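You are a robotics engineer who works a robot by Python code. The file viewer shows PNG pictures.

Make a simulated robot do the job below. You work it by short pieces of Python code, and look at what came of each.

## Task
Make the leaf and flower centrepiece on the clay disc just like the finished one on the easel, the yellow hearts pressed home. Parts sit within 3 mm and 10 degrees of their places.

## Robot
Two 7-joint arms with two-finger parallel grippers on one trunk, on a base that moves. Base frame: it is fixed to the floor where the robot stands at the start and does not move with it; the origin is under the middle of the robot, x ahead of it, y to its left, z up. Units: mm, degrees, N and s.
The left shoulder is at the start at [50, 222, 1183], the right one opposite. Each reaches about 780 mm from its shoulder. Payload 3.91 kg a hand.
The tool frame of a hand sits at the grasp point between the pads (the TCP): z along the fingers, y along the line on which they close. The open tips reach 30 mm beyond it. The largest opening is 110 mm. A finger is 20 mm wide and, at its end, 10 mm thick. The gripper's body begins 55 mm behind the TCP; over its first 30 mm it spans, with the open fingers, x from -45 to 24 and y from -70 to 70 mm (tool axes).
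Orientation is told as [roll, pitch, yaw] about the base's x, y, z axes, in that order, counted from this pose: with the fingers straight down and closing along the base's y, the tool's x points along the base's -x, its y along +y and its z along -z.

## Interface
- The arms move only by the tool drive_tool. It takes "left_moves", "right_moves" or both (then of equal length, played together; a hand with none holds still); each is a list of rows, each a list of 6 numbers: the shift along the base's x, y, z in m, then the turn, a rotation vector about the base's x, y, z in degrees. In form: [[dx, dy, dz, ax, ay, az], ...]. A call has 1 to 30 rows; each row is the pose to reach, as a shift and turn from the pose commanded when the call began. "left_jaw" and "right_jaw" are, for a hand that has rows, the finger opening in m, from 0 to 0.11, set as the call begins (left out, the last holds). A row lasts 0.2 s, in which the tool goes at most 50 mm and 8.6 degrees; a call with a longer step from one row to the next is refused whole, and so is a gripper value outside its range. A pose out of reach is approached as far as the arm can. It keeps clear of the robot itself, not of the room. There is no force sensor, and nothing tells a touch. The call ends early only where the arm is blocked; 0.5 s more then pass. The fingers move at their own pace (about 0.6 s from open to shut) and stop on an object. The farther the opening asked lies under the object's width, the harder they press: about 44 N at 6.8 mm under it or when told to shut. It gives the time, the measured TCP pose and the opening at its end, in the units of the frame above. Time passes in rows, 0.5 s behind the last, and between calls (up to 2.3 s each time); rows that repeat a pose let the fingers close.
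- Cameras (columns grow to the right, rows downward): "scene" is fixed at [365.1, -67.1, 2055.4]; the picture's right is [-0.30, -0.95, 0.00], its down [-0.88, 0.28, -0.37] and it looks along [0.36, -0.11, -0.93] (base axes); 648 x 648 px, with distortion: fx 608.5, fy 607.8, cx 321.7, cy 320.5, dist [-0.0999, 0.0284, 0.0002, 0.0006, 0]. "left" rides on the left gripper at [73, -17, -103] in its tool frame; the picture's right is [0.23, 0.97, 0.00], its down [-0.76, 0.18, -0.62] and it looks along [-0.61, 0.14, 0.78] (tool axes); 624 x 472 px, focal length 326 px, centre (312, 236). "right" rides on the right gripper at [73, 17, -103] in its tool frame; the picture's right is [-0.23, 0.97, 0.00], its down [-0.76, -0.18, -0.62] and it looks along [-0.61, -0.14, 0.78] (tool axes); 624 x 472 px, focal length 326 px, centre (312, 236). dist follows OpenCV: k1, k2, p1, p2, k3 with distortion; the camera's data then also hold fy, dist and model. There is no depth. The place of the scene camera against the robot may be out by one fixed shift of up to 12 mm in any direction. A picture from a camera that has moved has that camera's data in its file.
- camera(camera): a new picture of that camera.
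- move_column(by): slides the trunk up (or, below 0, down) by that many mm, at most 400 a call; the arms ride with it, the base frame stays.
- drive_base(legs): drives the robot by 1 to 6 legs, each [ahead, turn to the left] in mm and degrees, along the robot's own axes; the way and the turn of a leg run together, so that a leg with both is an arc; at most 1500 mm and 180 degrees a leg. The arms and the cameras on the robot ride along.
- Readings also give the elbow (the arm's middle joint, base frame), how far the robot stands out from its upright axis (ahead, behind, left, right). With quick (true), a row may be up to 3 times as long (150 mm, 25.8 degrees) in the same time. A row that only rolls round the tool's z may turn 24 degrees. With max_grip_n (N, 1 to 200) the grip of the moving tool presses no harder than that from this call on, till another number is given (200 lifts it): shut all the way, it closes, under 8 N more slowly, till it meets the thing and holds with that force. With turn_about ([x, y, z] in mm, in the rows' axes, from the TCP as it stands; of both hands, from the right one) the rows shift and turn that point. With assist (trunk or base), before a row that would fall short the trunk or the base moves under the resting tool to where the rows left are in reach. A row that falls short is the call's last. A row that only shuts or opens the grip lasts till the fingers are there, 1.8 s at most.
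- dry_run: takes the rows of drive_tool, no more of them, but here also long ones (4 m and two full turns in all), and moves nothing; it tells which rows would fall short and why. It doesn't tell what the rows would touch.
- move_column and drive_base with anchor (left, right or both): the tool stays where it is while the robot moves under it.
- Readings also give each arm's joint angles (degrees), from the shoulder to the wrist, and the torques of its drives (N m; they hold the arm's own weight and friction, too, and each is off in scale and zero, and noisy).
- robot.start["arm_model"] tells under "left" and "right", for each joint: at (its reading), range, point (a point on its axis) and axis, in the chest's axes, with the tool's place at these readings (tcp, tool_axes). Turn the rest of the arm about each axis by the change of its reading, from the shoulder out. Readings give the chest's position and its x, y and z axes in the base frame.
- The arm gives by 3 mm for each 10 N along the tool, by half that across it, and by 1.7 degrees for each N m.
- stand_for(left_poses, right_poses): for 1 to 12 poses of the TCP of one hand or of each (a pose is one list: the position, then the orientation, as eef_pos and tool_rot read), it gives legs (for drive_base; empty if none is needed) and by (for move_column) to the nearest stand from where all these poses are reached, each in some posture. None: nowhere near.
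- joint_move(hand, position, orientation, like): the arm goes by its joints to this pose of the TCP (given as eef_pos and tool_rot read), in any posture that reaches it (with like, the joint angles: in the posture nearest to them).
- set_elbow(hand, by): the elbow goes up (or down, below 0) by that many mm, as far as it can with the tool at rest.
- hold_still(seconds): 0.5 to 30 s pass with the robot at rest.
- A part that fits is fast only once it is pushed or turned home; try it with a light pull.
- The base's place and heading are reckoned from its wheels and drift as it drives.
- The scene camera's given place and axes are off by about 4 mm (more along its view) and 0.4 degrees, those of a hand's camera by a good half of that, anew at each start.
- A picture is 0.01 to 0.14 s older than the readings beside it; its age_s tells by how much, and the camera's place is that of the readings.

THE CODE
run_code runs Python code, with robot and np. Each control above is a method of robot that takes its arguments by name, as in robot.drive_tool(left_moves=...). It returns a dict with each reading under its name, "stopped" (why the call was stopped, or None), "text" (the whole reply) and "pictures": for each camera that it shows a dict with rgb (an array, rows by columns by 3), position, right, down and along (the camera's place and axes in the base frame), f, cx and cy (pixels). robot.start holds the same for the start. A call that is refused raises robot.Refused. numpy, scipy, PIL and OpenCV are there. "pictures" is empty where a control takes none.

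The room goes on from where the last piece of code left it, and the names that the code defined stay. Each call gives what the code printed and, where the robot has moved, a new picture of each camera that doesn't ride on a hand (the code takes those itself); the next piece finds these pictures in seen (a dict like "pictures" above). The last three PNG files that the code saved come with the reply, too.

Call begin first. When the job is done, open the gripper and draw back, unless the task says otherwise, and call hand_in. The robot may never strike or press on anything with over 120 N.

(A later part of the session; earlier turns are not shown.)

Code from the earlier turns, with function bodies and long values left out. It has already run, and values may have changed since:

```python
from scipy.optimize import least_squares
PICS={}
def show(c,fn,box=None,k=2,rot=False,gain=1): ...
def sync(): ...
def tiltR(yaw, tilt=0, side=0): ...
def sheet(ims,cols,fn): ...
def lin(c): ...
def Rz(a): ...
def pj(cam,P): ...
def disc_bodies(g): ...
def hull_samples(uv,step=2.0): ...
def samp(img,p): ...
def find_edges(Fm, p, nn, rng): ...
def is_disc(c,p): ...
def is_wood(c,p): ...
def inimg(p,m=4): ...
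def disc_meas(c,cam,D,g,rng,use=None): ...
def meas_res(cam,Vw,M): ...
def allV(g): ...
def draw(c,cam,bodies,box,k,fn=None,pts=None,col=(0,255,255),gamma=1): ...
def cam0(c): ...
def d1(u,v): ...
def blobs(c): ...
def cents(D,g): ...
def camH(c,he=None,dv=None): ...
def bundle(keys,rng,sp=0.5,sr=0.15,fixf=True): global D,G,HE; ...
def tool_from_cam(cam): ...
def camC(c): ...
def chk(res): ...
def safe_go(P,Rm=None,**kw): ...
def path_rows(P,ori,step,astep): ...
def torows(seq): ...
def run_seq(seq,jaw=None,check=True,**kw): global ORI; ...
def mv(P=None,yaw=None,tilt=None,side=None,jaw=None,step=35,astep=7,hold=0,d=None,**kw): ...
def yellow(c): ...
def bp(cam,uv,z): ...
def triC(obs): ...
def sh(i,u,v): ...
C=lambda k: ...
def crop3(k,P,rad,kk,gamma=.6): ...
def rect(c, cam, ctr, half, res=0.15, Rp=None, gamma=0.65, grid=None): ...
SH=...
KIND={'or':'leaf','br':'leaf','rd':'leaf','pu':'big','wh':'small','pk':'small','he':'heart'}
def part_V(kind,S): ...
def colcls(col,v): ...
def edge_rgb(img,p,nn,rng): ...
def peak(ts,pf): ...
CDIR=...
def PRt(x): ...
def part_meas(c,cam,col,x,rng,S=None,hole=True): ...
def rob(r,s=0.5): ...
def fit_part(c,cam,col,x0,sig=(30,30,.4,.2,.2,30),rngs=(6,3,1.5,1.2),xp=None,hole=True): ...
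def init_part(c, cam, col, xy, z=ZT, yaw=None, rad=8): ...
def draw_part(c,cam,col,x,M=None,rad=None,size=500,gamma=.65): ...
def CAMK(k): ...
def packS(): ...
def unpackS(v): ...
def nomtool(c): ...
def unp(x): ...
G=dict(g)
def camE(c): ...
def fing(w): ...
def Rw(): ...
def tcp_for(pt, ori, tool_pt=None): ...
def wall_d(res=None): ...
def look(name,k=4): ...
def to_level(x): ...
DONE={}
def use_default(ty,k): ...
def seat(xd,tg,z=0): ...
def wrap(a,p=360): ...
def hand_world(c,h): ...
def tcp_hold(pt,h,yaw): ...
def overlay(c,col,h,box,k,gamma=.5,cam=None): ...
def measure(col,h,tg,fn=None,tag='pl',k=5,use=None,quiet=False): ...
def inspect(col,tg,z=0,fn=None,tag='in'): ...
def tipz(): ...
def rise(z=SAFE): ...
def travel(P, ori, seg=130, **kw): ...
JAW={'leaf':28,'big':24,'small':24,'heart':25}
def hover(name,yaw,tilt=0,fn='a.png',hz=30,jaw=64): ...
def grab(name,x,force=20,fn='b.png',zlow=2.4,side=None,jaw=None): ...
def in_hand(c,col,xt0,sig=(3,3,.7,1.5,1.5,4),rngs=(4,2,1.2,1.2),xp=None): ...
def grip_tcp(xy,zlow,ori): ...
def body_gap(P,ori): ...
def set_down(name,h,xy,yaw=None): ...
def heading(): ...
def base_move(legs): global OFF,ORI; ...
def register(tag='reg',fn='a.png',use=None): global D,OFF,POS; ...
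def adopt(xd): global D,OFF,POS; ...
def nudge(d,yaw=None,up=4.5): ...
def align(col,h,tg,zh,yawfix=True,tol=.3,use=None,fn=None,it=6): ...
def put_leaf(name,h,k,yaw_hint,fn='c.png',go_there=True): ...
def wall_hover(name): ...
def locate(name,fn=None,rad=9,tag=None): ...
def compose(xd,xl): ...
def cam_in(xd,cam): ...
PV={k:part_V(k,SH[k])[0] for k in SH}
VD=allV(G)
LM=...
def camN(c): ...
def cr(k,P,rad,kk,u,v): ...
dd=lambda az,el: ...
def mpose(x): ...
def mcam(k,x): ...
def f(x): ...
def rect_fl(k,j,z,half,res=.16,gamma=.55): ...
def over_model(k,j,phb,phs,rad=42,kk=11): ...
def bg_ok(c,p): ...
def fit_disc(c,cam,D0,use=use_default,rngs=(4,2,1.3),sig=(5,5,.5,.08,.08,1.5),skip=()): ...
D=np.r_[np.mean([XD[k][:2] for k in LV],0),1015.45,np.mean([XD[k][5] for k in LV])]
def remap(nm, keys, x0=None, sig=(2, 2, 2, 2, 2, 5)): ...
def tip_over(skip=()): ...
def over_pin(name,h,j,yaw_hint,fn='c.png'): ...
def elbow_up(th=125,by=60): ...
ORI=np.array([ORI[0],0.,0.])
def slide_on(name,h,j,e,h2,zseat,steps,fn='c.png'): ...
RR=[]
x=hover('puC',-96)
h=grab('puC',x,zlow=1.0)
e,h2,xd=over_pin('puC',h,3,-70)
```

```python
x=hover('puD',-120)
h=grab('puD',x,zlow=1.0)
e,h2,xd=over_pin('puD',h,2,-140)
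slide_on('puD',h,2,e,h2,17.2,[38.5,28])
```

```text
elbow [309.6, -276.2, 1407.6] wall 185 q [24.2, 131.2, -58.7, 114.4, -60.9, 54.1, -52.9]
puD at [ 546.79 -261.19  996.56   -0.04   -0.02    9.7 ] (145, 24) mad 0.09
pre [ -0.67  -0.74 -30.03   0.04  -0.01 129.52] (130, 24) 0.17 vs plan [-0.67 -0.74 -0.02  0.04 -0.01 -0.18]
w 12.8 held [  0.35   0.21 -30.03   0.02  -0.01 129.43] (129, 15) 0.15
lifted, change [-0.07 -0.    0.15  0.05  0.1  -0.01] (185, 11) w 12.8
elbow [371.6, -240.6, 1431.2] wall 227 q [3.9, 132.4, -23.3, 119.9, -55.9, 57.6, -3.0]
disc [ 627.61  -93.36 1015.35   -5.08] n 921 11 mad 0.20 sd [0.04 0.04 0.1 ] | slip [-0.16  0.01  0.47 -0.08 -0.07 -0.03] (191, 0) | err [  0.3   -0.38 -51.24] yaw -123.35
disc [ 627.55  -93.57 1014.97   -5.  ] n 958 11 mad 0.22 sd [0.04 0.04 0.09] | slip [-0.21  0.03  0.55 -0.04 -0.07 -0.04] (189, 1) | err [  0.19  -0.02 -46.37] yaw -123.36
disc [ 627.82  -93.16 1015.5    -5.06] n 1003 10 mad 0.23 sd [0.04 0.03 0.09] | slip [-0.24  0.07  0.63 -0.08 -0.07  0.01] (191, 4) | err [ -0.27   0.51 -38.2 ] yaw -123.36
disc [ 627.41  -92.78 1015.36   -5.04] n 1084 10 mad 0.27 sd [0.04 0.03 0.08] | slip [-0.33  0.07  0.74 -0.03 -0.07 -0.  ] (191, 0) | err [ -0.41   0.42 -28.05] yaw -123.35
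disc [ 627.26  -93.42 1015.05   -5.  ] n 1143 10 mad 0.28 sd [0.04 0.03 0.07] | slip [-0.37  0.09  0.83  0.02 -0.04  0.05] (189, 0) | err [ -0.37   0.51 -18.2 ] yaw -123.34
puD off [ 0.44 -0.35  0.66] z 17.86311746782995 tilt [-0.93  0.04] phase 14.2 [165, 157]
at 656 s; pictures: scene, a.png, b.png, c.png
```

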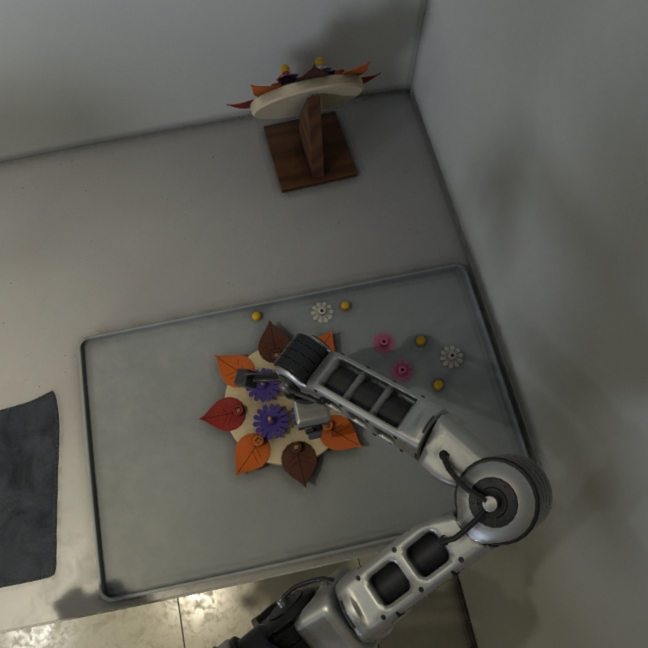

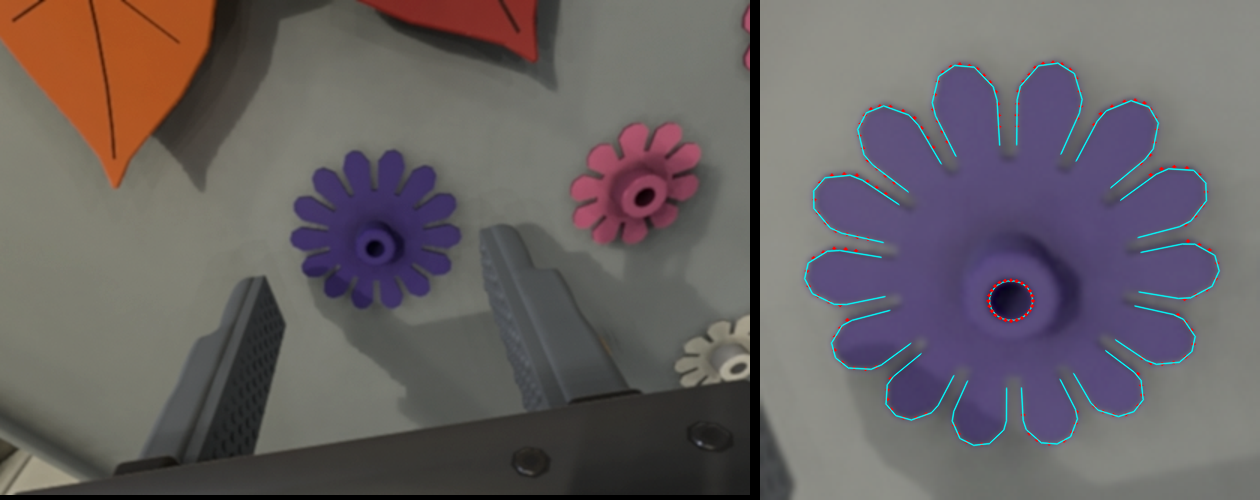

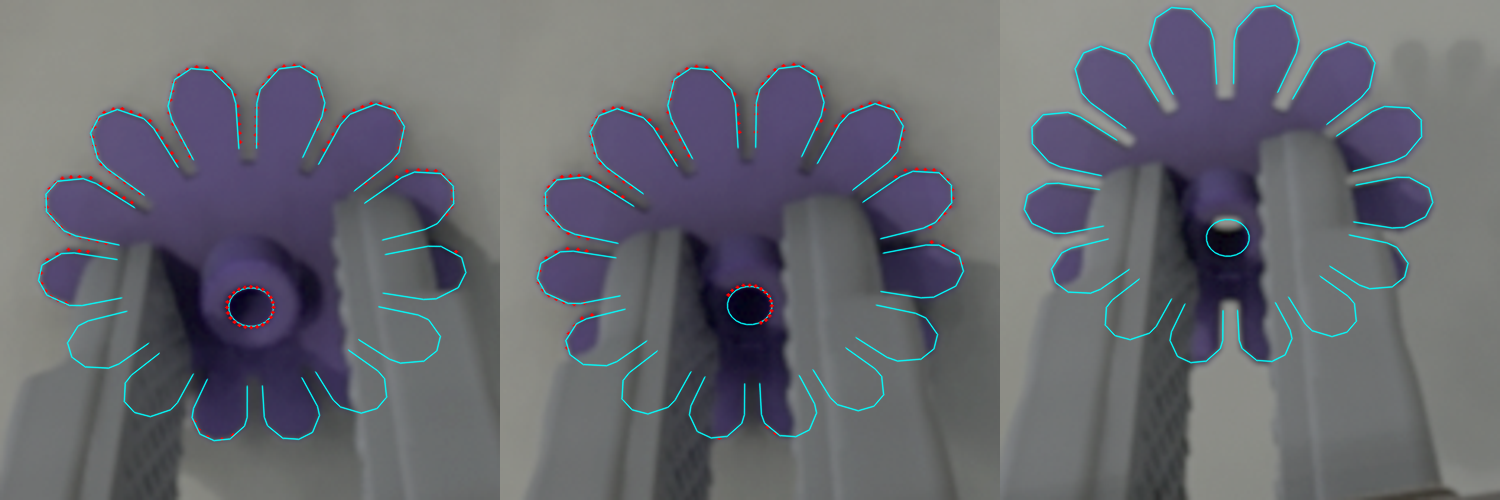

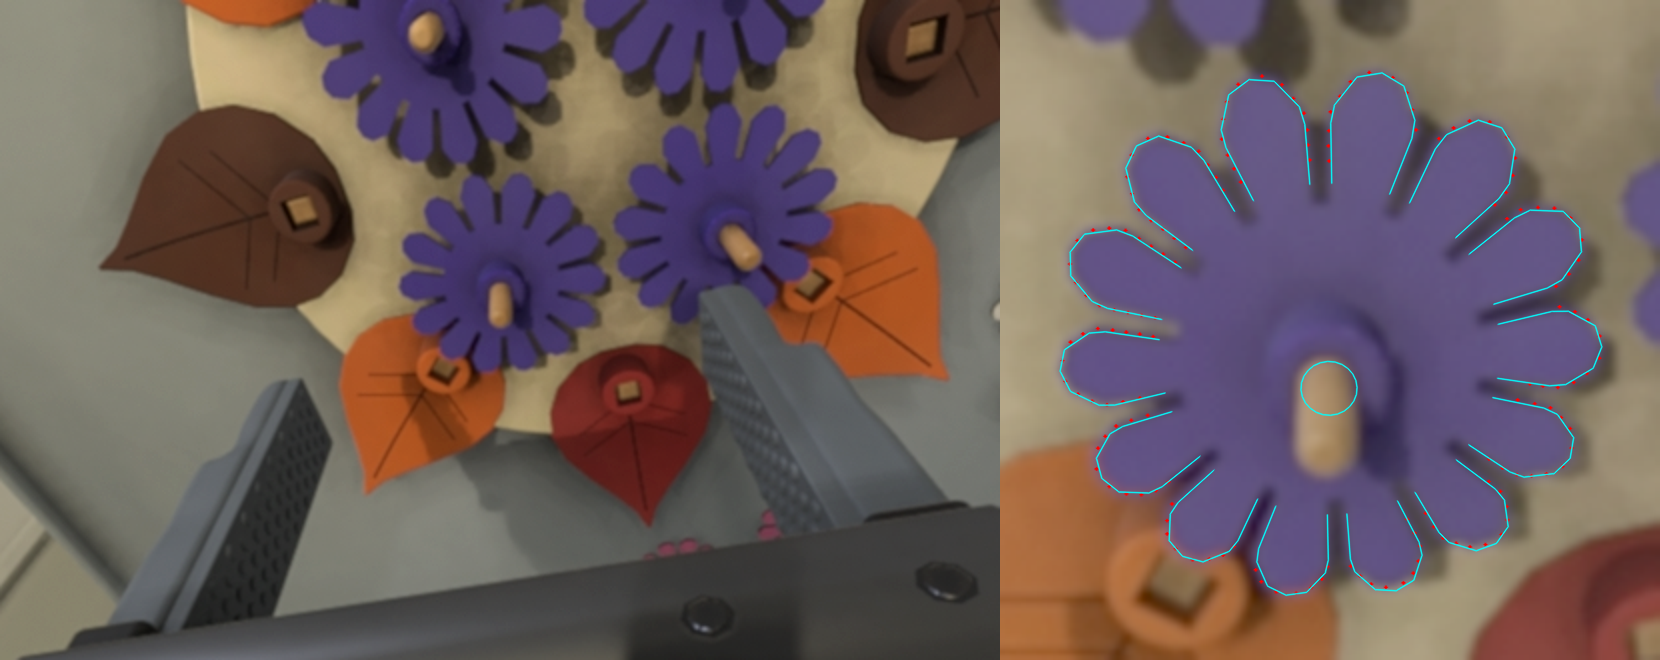

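```python
STACK={}
def stack_top(j): return {0:16.7,1:27.,2:37.,3:99.}[len(DONE.get(('pin',j),[]))]
def pin_meas(c,cd,rng):
    B=disc_bodies(G);off0=0;out=[];Lm=lin(c);Fw=Lm[...,0]-1.0*Lm[...,2]
    for bi,(ty,k,V) in enumerate(B):
        if ty=='pin' and DONE.get(('pin',k),[''])[-1][:2]=='pu':
            uv=pj(cd,V);i,j,t,nn,_=hull_samples(uv,1.2);p=uv[i]*(1-t[:,None])+uv[j]*t[:,None];z=V[i,2]*(1-t)+V[j,2]*t
            keep=inimg(p,rng+3)&(z>stack_top(k)+4);i,j,t,nn,p=i[keep],j[keep],t[keep],nn[keep],p[keep]
            if len(p):
                o,st,ok=find_edges(np.sqrt(Lm[...,0])-np.sqrt(Lm[...,2]),p,nn,rng);m=p+o[:,None]*nn
                ok&=colcls('pu',samp(c['rgb'].astype(float),m+2.5*nn))&is_wood(c,m-2*nn)
                out.append(np.c_[i+off0,j+off0,t,nn,m,np.full(len(t),bi)][ok])
        off0+=len(V)
    return np.vstack(out) if out else np.zeros((0,8))
def survey(pre,z=1125,yaws=(0,-55,-110,-165,-220,-275)):
    ks=[];rise(1090)
    if ORI[0]<-140: yaws=yaws[::-1]
    for i,yaw in enumerate(yaws):
        P=np.r_[D[:2],z]+(-10 if i%2 else 15)*tiltR(yaw)[:,0]
        res=mv(P,yaw,jaw=110);elbow_up();look(pre+str(i),4);ks.append(pre+str(i))
    return ks
def bundle_map(keys,old=()):
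    global LM
    names=list(LM);CE={k:camE(PICS[k]) for k in keys};XD={k:fit_disc(PICS[k],CE[k],D)[0] for k in keys};L0={n_:LM[n_].copy() for n_ in names}
    for rng in(2.5,1.5):
        MD={};ML={};MP={}
        for k in keys:
            c=PICS[k];cd=cam_in(XD[k],CE[k]);MD[k]=disc_meas(c,cd,np.zeros(4),G,rng,use_default);MP[k]=pin_meas(c,cd,rng)
            for nm in names:
                m=part_meas(c,cd,nm[:2],LM[nm],rng,hole=False)
                if len(m) and KIND[nm[:2]]=='leaf': m=m[bg_ok(c,m[:,5:7]+2.5*m[:,3:5])]
                if len(m)>15: ML[k,nm]=m
        x0=np.r_[np.concatenate([XD[k] for k in keys]),np.concatenate([LM[n_] for n_ in names]),0,0]
        def f(x):
            xd={k:x[6*i:6*i+6] for i,k in enumerate(keys)};b=6*len(keys);lm={n_:x[b+6*i:b+6*i+6] for i,n_ in enumerate(names)}
            cd={k:cam_in(xd[k],CE[k]) for k in keys};out=[x[-2:]/.5];VW={n_:PV[KIND[n_[:2]]]@PRt(lm[n_])[1].T+lm[n_][:3] for n_ in names}
            for k in keys: out+=[rob(meas_res(cd[k],VD,MD[k]))/1.2,rob(meas_res(cd[k],VD,MP[k])+x[-1])/.8,(xd[k]-np.r_[D[:3],0,0,D[3]])/[.7,.7,.5,.08,.08,.15]]
            for (k,n_),M in ML.items(): out.append(rob(meas_res(cd[k],VW[n_],M)+(x[-2] if n_[:2]=='pu' else 0))/1.)
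            for n_ in names: out.append((lm[n_]-L0[n_])/(np.array([.2,.2,.2,.3,.3,.3]) if KIND[n_[:2]]=='leaf' else np.array([2,2,2,2,2,.01 if n_[:2]=='he' else 3])))
            return np.concatenate(out)
        sol=least_squares(f,x0,max_nfev=6);x=sol.x
        XD={k:x[6*i:6*i+6] for i,k in enumerate(keys)};b=6*len(keys);LM={n_:x[b+6*i:b+6*i+6] for i,n_ in enumerate(names)}
    for tg,nms in sorted(DONE.items()):
        for nm in nms:
            l_=LM[nm];S0=Rz(45*tg[1])@[G['rp'],0,0] if tg[0]=='peg' else Rz(45+90*tg[1])@[G['rn'],0,0]
            ph=wrap(l_[5]-45*tg[1]) if tg[0]=='peg' else l_[5]%(360/SH[KIND[nm[:2]]].get('N',1))
            print(tg,nm,'off',l_[:3]-S0,'tilt',l_[3:5],'yaw %.1f'%ph,'change',(l_-L0[nm])[:3],sum(len(M) for (k,n_),M in ML.items() if n_==nm))
    print('bias',x[-2:],'pin pts',[len(m) for m in MP.values()],'disc',np.mean(list(XD.values()),0))
    return XD
ks=survey('S')
XD=bundle_map(ks)
sheet([show(PICS[k],None,(0,0,624,320),1.2,gain=1.15) for k in ks],2,'a.png')
```

```text
('peg', 0) brB off [ 0.32 -0.05  0.79] tilt [-0.2  -0.26] yaw -0.6 change [-0.09  0.05  0.04] 477
('peg', 1) orD off [0.   0.25 1.43] tilt [-0.52  0.23] yaw -0.3 change [-0.11 -0.09  0.06] 313
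('peg', 2) rdA off [ 0.12 -0.11  1.03] tilt [-0.26  0.02] yaw 0.4 change [-0.03 -0.09  0.08] 427
('peg', 3) orB off [0.06 0.43 1.46] tilt [-0.47 -0.71] yaw 0.2 change [ 0.02 -0.08  0.06] 285
('peg', 4) brA off [-0.16 -0.59  0.95] tilt [-0.14 -0.16] yaw 0.4 change [ 0.09 -0.02  0.08] 490
('peg', 5) orC off [ 0.03 -0.08  1.84] tilt [ 0.93 -1.16] yaw 0.4 change [-0.07  0.14 -0.02] 323
('peg', 6) rdB off [-0.36 -0.37  0.95] tilt [-0.18  0.13] yaw 0.5 change [0.05 0.1  0.03] 394
('peg', 7) orA off [0.38 0.23 1.36] tilt [-0.45  0.44] yaw -0.6 change [0.02 0.11 0.01] 243
('pin', 0) puB off [ 0.22  0.16 17.04] tilt [ 0.2  -0.17] yaw 14.1 change [-0.15  0.13 -0.39] 976
('pin', 1) puA off [-0.12 -0.26 16.98] tilt [0.47 0.31] yaw 10.5 change [-0.06 -0.08 -0.1 ] 910
('pin', 2) puD off [ 0.22 -0.51 17.14] tilt [-0.25  0.09] yaw 14.1 change [-0.21 -0.17 -0.72] 873
('pin', 3) puC off [-0.13  0.18 17.16] tilt [-0.45 -0.18] yaw 10.1 change [-0.15 -0.12 -0.4 ] 996
bias [0.21 0.11] pin pts [73, 95, 74, 69, 49, 56] disc [ 627.63  -92.96 1015.69   -0.     -0.     -5.02]
at 670 s; pictures: scene, a.png
```

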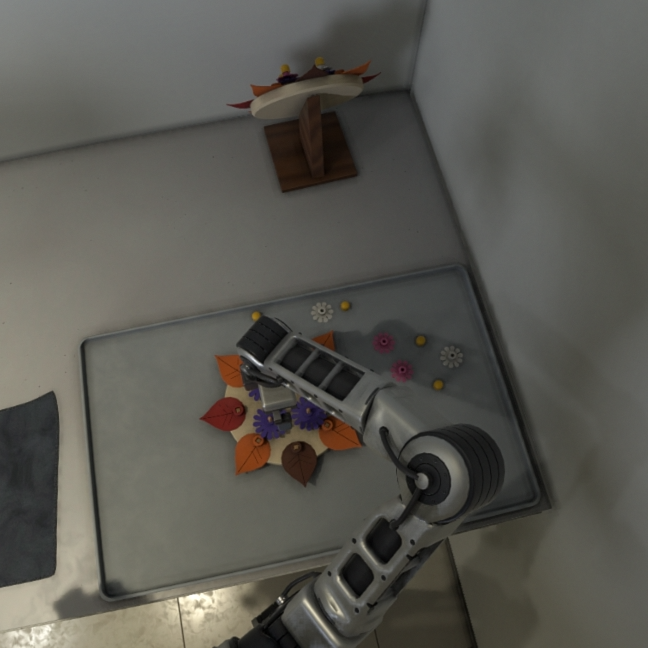

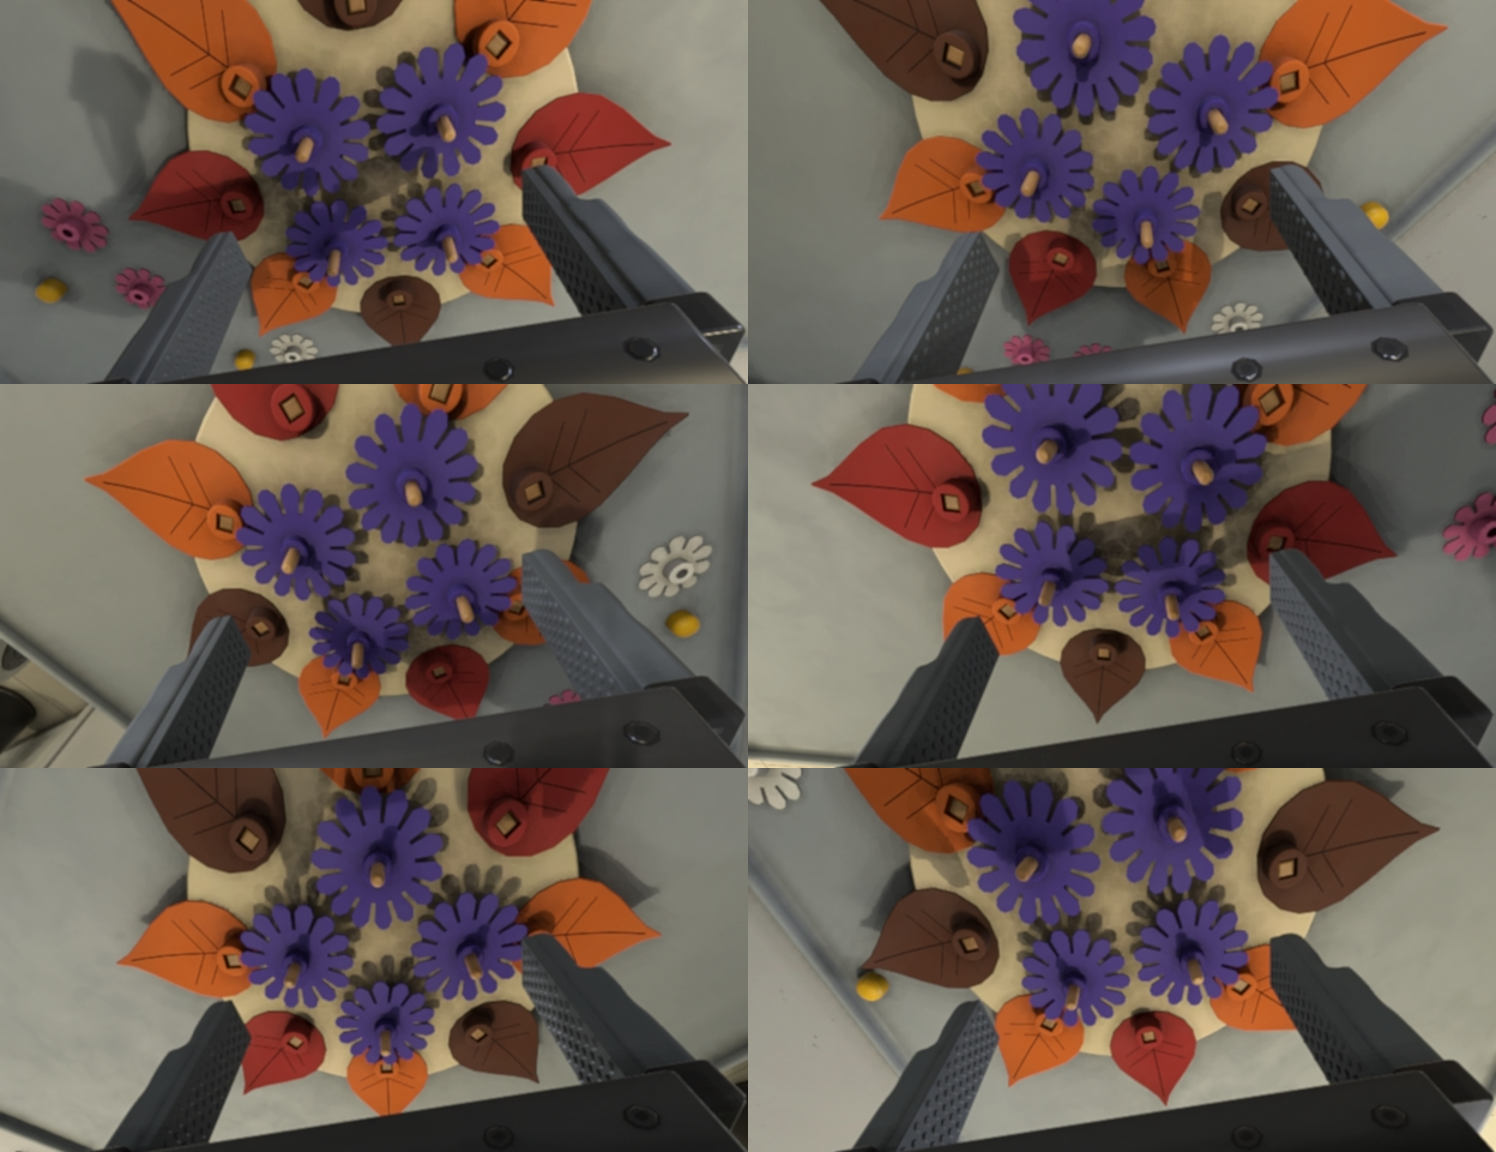

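```python
BIAS={'or':0.03,'br':0.,'rd':0.,'pu':0.21,'pk':0.,'wh':0.,'he':0.}
def fit_disc(c,cam,D0,use=use_default,rngs=(4,2,1.3),sig=(5,5,.5,.08,.08,1.5),skip=()):
    x=np.r_[D0[:3],0,0,D0[3]];xp=x.copy();V=allV(G);sig=np.array(sig,float)
    VL={n_:PV[KIND[n_[:2]]]@PRt(l_)[1].T+l_[:3] for n_,l_ in LM.items() if n_ not in skip and KIND[n_[:2]] in('leaf','big')}
    for rng in rngs:
        cd=cam_in(x,cam);M=disc_meas(c,cd,np.zeros(4),G,rng,use);ML={}
        for n_ in VL:
            u=pj(cd,LM[n_][:3]);zc=((LM[n_][:3]-cd[0])@cd[1])[2]
            if zc<50 or not(-120<u[0]<740 and -150<u[1]<330): continue
            m=part_meas(c,cd,n_[:2],LM[n_],rng,hole=False)
            if len(m):
                po=m[:,5:7]+2.5*m[:,3:5]
                if KIND[n_[:2]]=='leaf': m=m[bg_ok(c,po)]
                else: vo=samp(c['fl'],po);m=m[~colcls('pk',vo)&~(colcls('wh',vo)&(vo[:,1]>120))]
            if len(m)>8: ML[n_]=m
        def f(x):
            cd=cam_in(x,cam);s_=max(.5,rng/4)
            return np.concatenate([rob(meas_res(cd,V,M),s_)/1.4]+[rob(meas_res(cd,VL[n_],m)+BIAS[n_[:2]],s_)/1.2 for n_,m in ML.items()]+[(x-xp)/sig])
        s=least_squares(f,x,max_nfev=15);x=s.x
    cd=cam_in(x,cam);r=np.concatenate([meas_res(cd,V,M)]+[meas_res(cd,VL[n_],m)+BIAS[n_[:2]] for n_,m in ML.items()]);MA=np.vstack([M]+list(ML.values()))
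    return x,dict(M=MA,n=len(MA),nb=len(set(M[:,7]))+len(ML),mad=float(np.median(abs(r))),sd=np.sqrt(np.diag(np.linalg.inv(s.jac.T@s.jac))),ML=ML)
def fetch(name,yaw,zlow=1.0,side=None,force=20):
    x=hover(name,yaw,hz=36,jaw=54);mv(jaw=JAW[KIND[name[:2]]],hold=2);return grab(name,x,zlow=zlow,side=side,force=force)
h=fetch('pkA',-110)
e,h2,xd=over_pin('pkA',h,3,-90)
```

```text
raised elbow [409.5, -253.6, 1384.2] wall 218 q [-6.1, 122.6, -25.6, 76.8, -48.8, 71.2, -74.4]
elbow [420.3, -261.2, 1366.0] wall 211 q [-10.3, 118.5, -26.0, 78.3, -50.8, 64.4, -73.2]
pkA at [ 682.68 -293.42  996.88    0.     -0.01    1.87] (100, 24) mad 0.12
pre [ -0.15   0.61 -29.83  -0.    -0.   111.86] (62, 24) 0.13 vs plan [-0.15  0.61  0.02 -0.   -0.   -0.01]
w 13.2 held [ -0.1    0.16 -29.83   0.    -0.   111.95] (58, 21) 0.13
lifted, change [-0.36 -0.03  0.14  0.08  0.27 -0.04] (56, 16) w 13.2
elbow [422.0, -218.5, 1424.6] wall 254 q [-11.9, 132.1, -13.2, 104.2, -50.4, 59.2, -59.7]
disc [ 627.38  -93.37 1015.86   -5.01] n 1114 11 mad 0.20 sd [0.04 0.03 0.08] | slip [-0.74  0.15  0.52 -0.02  0.    0.25] (33, 22) | err [  0.14   0.12 -50.52] yaw -65.70
disc [ 627.75  -93.17 1015.35   -4.92] n 1129 11 mad 0.20 sd [0.04 0.03 0.08] | slip [-0.69  0.15  0.41 -0.01  0.02  0.24] (35, 20) | err [  0.23   0.35 -47.1 ] yaw -65.67
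disc [ 627.85  -92.98 1015.48   -4.92] n 1130 11 mad 0.20 sd [0.04 0.03 0.08] | slip [-0.72  0.15  0.52 -0.02  0.01  0.38] (38, 21) | err [  0.19   0.32 -46.92] yaw -65.67
disc [ 627.9   -92.82 1015.6    -4.92] n 1126 11 mad 0.20 sd [0.04 0.03 0.08] | slip [-0.72  0.15  0.46 -0.02  0.02  0.3 ] (38, 20) | err [  0.1    0.26 -46.74] yaw -65.67
at 694 s; pictures: scene, a.png, b.png, c.png
```

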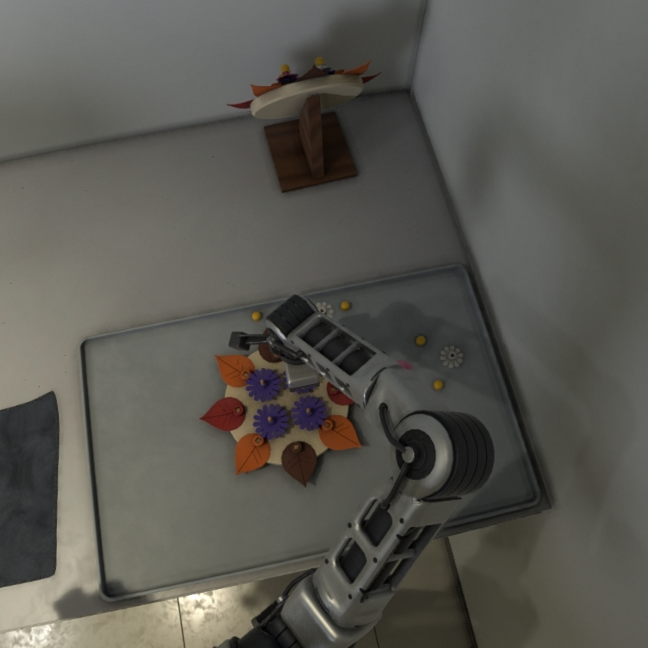

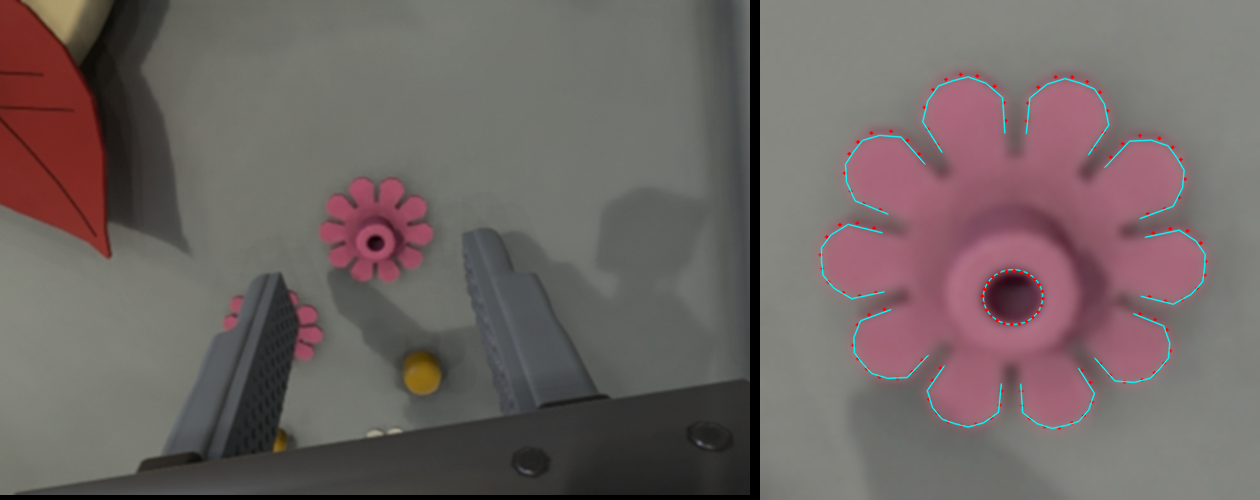

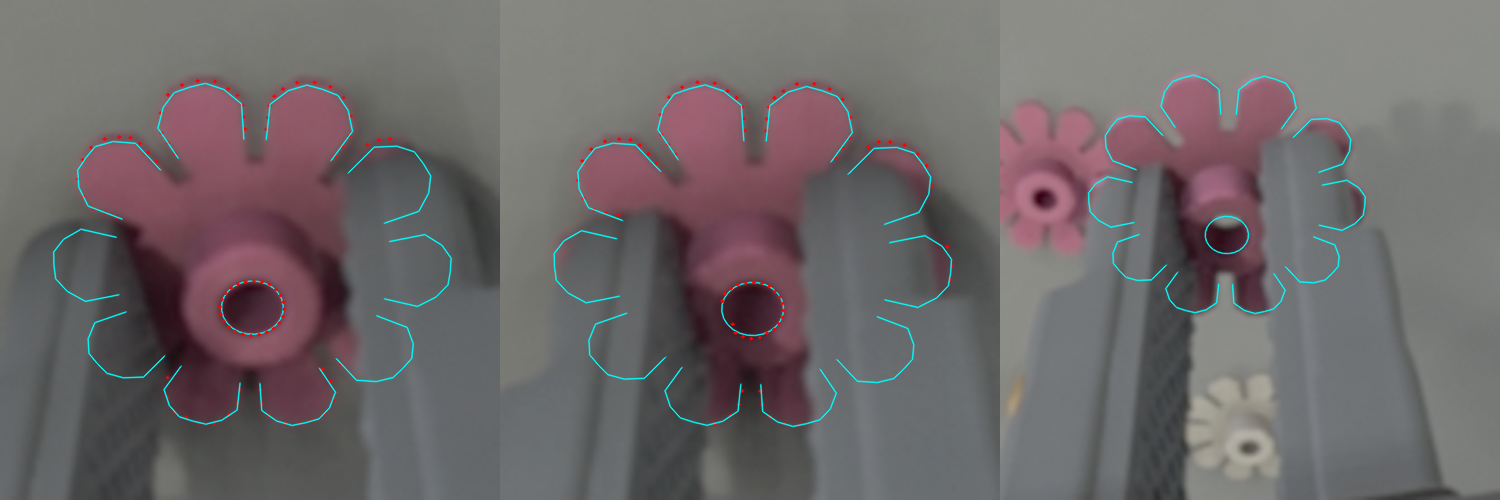

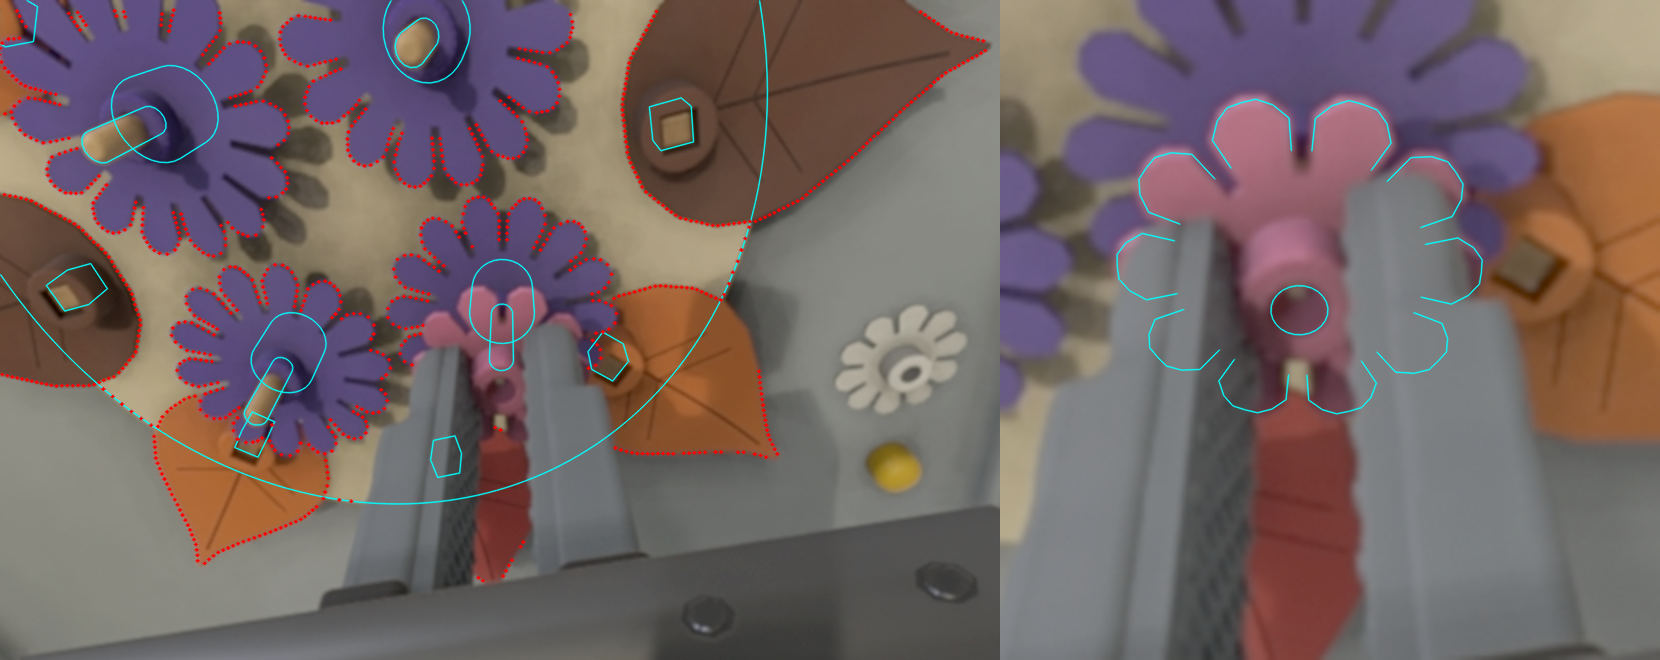

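```python
slide_on('pkA',h,3,e,h2,26.8,[38.5])
```

```text
disc [ 627.91  -92.64 1014.97   -5.06] n 1176 11 mad 0.22 sd [0.04 0.03 0.07] | slip [-0.7   0.13  0.5   0.01  0.04  0.33] (37, 21) | err [  0.18   0.29 -39.53] yaw -65.68
disc [ 627.85  -92.97 1014.76   -4.96] n 1242 11 mad 0.23 sd [0.04 0.03 0.06] | slip [-0.61 -0.    0.03 -0.05 -0.09  0.04] (39, 14) | err [ -0.03  -0.23 -27.05] yaw -65.69
pkA off [-0.11  0.35  0.99] z 27.786378291664352 tilt [-1.99  0.33] phase 21.0 [47, 31]
at 702 s; pictures: scene, c.png
```

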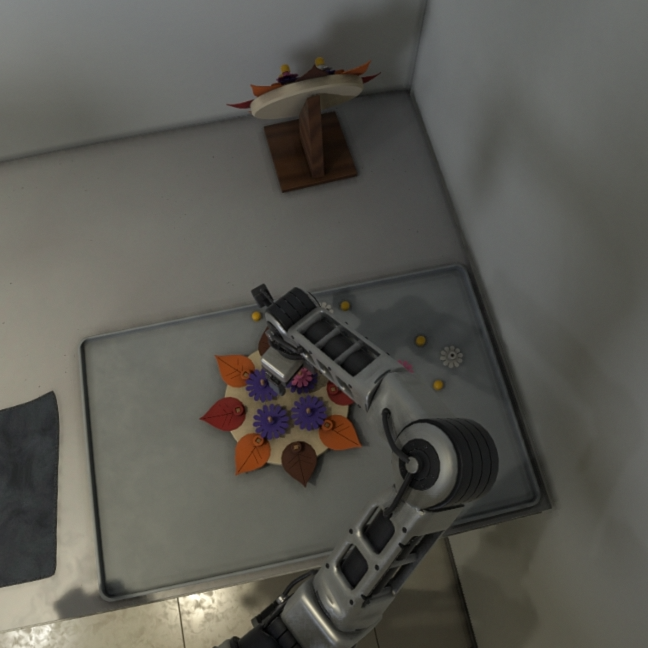

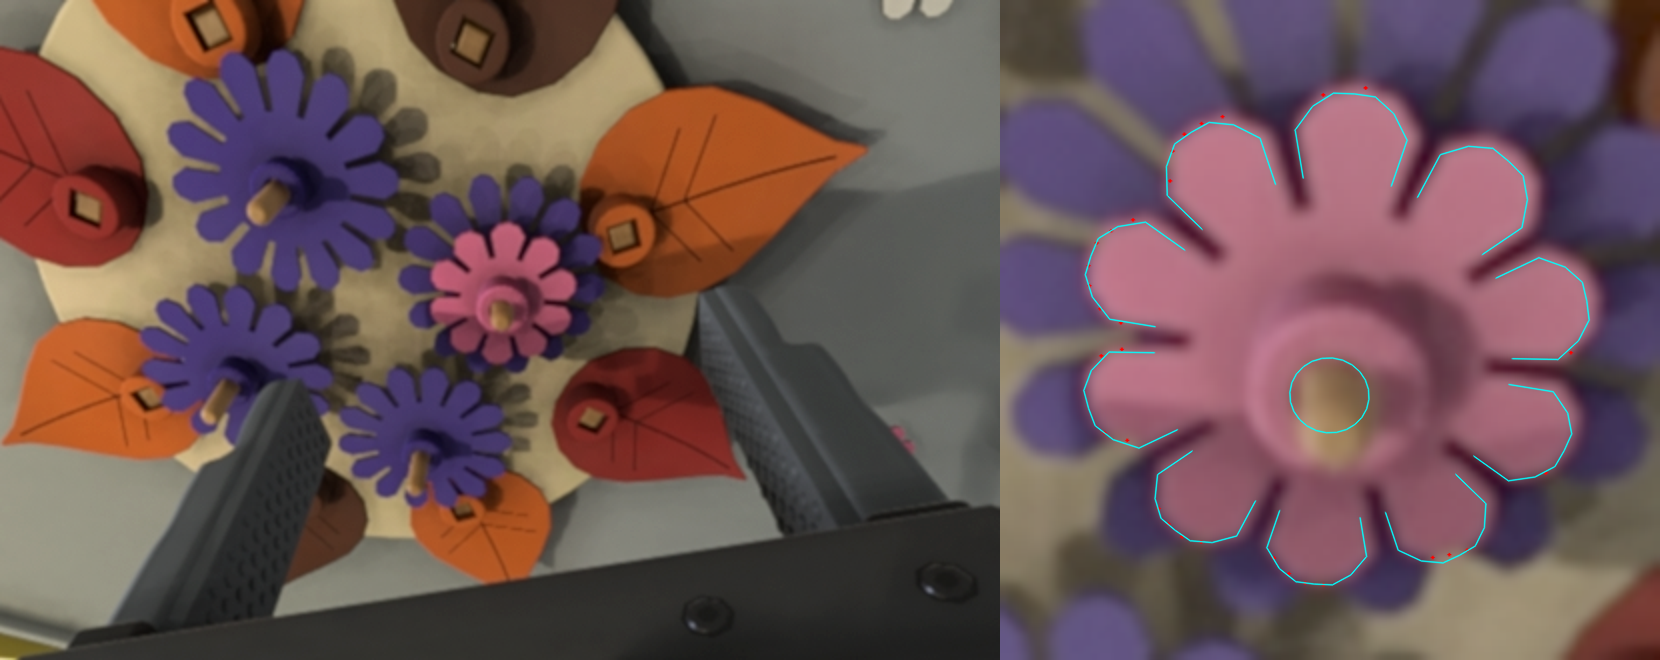

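```python
CDIR['pk']=(1,-.9,-.05)
h=fetch('pkB',-150)
e,h2,xd=over_pin('pkB',h,1,-200)
slide_on('pkB',h,1,e,h2,26.8,[38.5])
```

```text
elbow [368.0, -276.3, 1379.4] wall 191 q [10.9, 121.6, -46.1, 90.8, -54.3, 61.5, -33.2]
pkB at [ 622.45 -306.51  996.73   -0.02   -0.07   29.56] (98, 24) mad 0.13
pre [  0.22   0.28 -29.92   0.04   0.04 179.62] (61, 24) 0.17 vs plan [0.22 0.28 0.01 0.04 0.04 0.07]
w 12.9 held [ -0.07   0.15 -29.92   0.03   0.05 180.53] (57, 24) 0.26
lifted, change [-0.29  0.11  0.11 -0.06  0.18  0.44] (57, 15) w 12.9
elbow [405.5, -218.7, 1431.4] wall 252 q [-7.6, 132.9, -6.8, 121.6, -56.7, 57.3, 64.3]
disc [ 628.02  -93.56 1015.61   -5.02] n 1116 11 mad 0.18 sd [0.04 0.03 0.09] | slip [ 0.06  0.01  0.47 -0.04  0.06 -0.34] (31, 18) | err [  0.54  -0.25 -51.03] yaw 150.03
disc [ 627.56  -93.19 1014.8    -5.05] n 1147 11 mad 0.19 sd [0.04 0.03 0.09] | slip [-0.52  0.1   0.61 -0.04  0.03  0.34] (39, 14) | err [ -0.5    0.44 -46.95] yaw 150.04
disc [ 627.87  -92.9  1015.5    -5.05] n 1141 11 mad 0.19 sd [0.04 0.03 0.09] | slip [ 0.13 -0.12  0.4  -0.03  0.05 -0.98] (27, 15) | err [  0.13   0.25 -46.57] yaw 150.04
disc [ 627.89  -93.05 1015.19   -4.98] n 1202 11 mad 0.20 sd [0.03 0.03 0.08] | slip [-0.43  0.18  0.42 -0.06  0.01  0.28] (37, 19) | err [  0.25   0.04 -38.77] yaw 150.06
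disc [ 627.32  -93.2  1014.99   -5.01] n 1281 11 mad 0.19 sd [0.03 0.03 0.07] | slip [-0.49  0.19  0.33 -0.03 -0.03  0.26] (33, 0) | err [ -0.09   0.02 -27.24] yaw 150.03
pkB off [0.13 0.12 0.32] z 27.12209404880139 tilt [-0.5   0.95] phase 21.5 [39, 34]
at 728 s; pictures: scene, a.png, b.png, c.png
```

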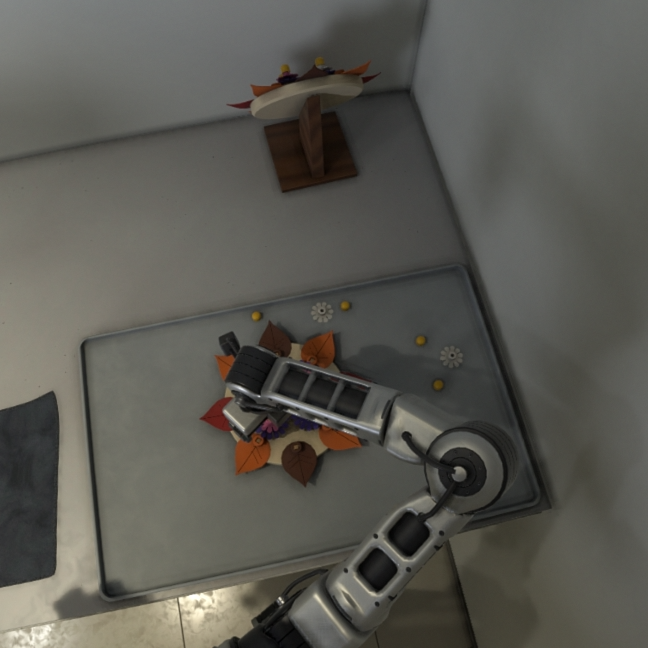

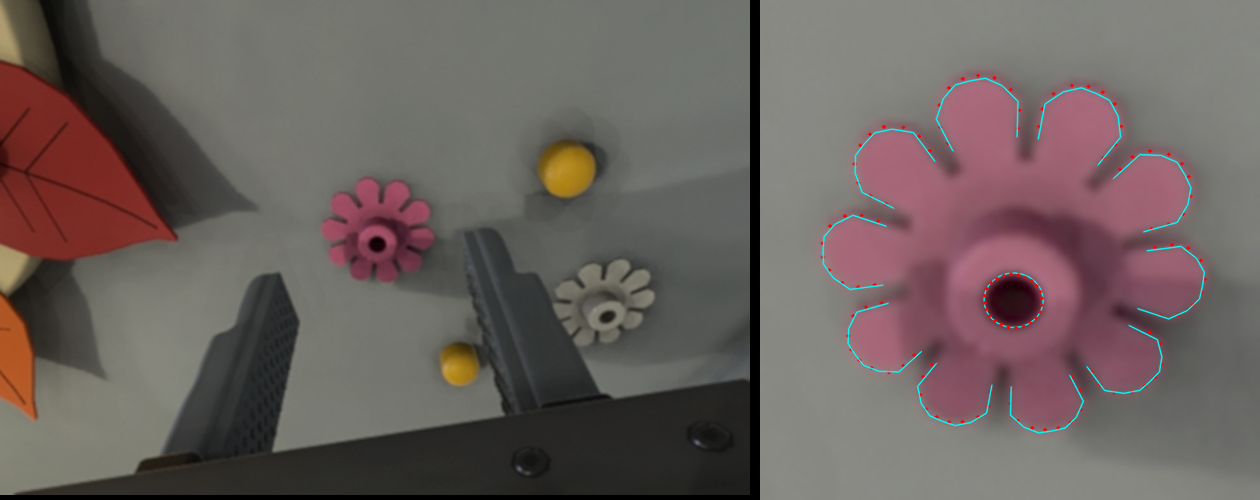

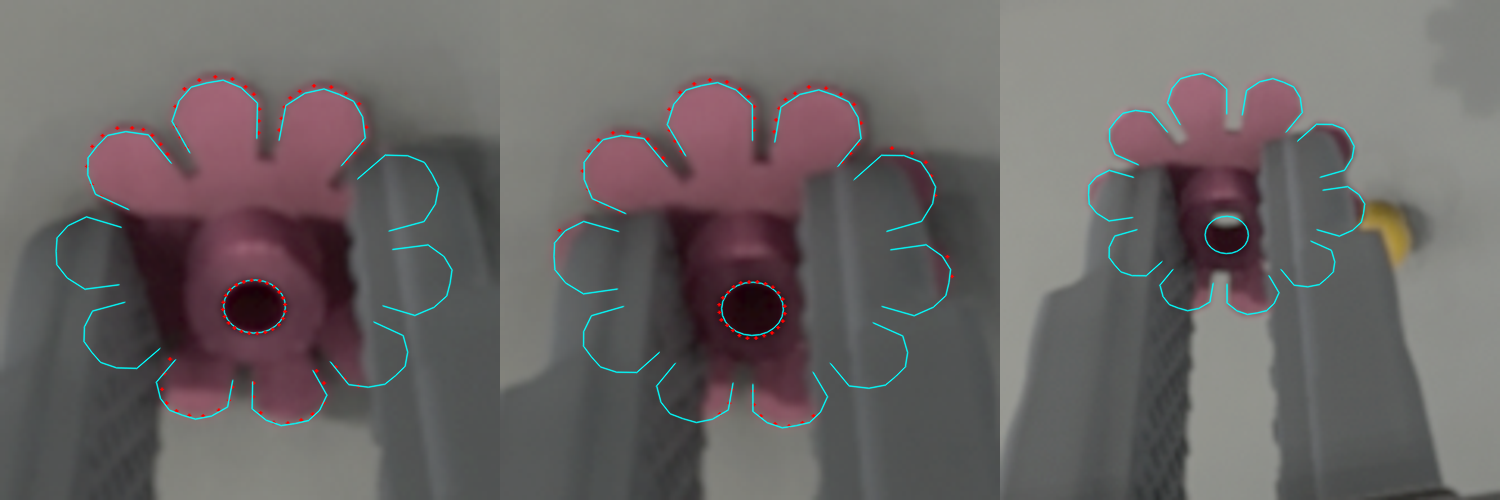

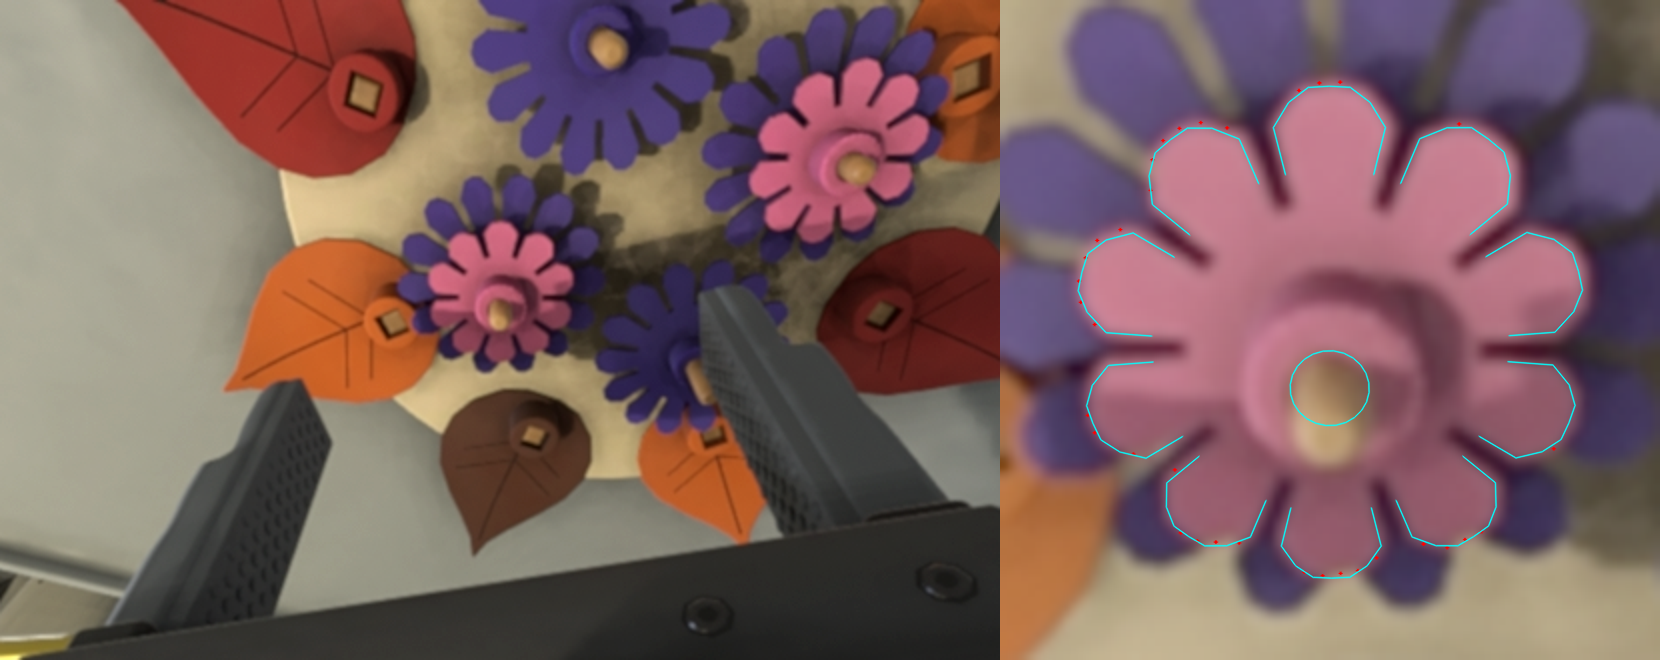

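```python
h=fetch('whA',-100)
e,h2,xd=over_pin('whA',h,0,-130)
```

```text
elbow [494.1, -218.3, 1326.7] wall 262 q [-48.9, 120.3, 20.1, 61.5, -55.7, 73.5, -74.2]
whA at [ 775.46 -205.37  996.74   -0.05   -0.01    5.14] (100, 24) mad 0.11
pre [  0.34   0.22 -29.93   0.01  -0.   105.  ] (47, 24) 0.21 vs plan [ 0.34  0.22 -0.01  0.01 -0.   -0.14]
w 12.7 held [ -0.28   0.17 -29.94   0.01  -0.01 104.73] (43, 14) 0.29
lifted, change [-0.64  0.06  0.    0.07 -0.04 -0.07] (45, 15) w 12.7
elbow [448.3, -228.7, 1384.5] wall 247 q [-21.6, 123.4, 9.3, 105.7, -62.2, 68.6, -9.0]
disc [ 628.2   -92.81 1015.61   -5.03] n 908 12 mad 0.18 sd [0.05 0.05 0.1 ] | slip [-0.62 -0.06  0.07  0.05 -0.01 -0.17] (40, 6) | err [  1.09   0.46 -51.2 ] yaw 65.02
disc [ 628.27  -93.   1015.48   -4.97] n 911 12 mad 0.18 sd [0.05 0.05 0.09] | slip [-0.64 -0.07  0.1   0.05 -0.   -0.2 ] (38, 6) | err [ -0.04  -0.11 -46.26] yaw 64.98
at 744 s; pictures: scene, a.png, b.png, c.png
```

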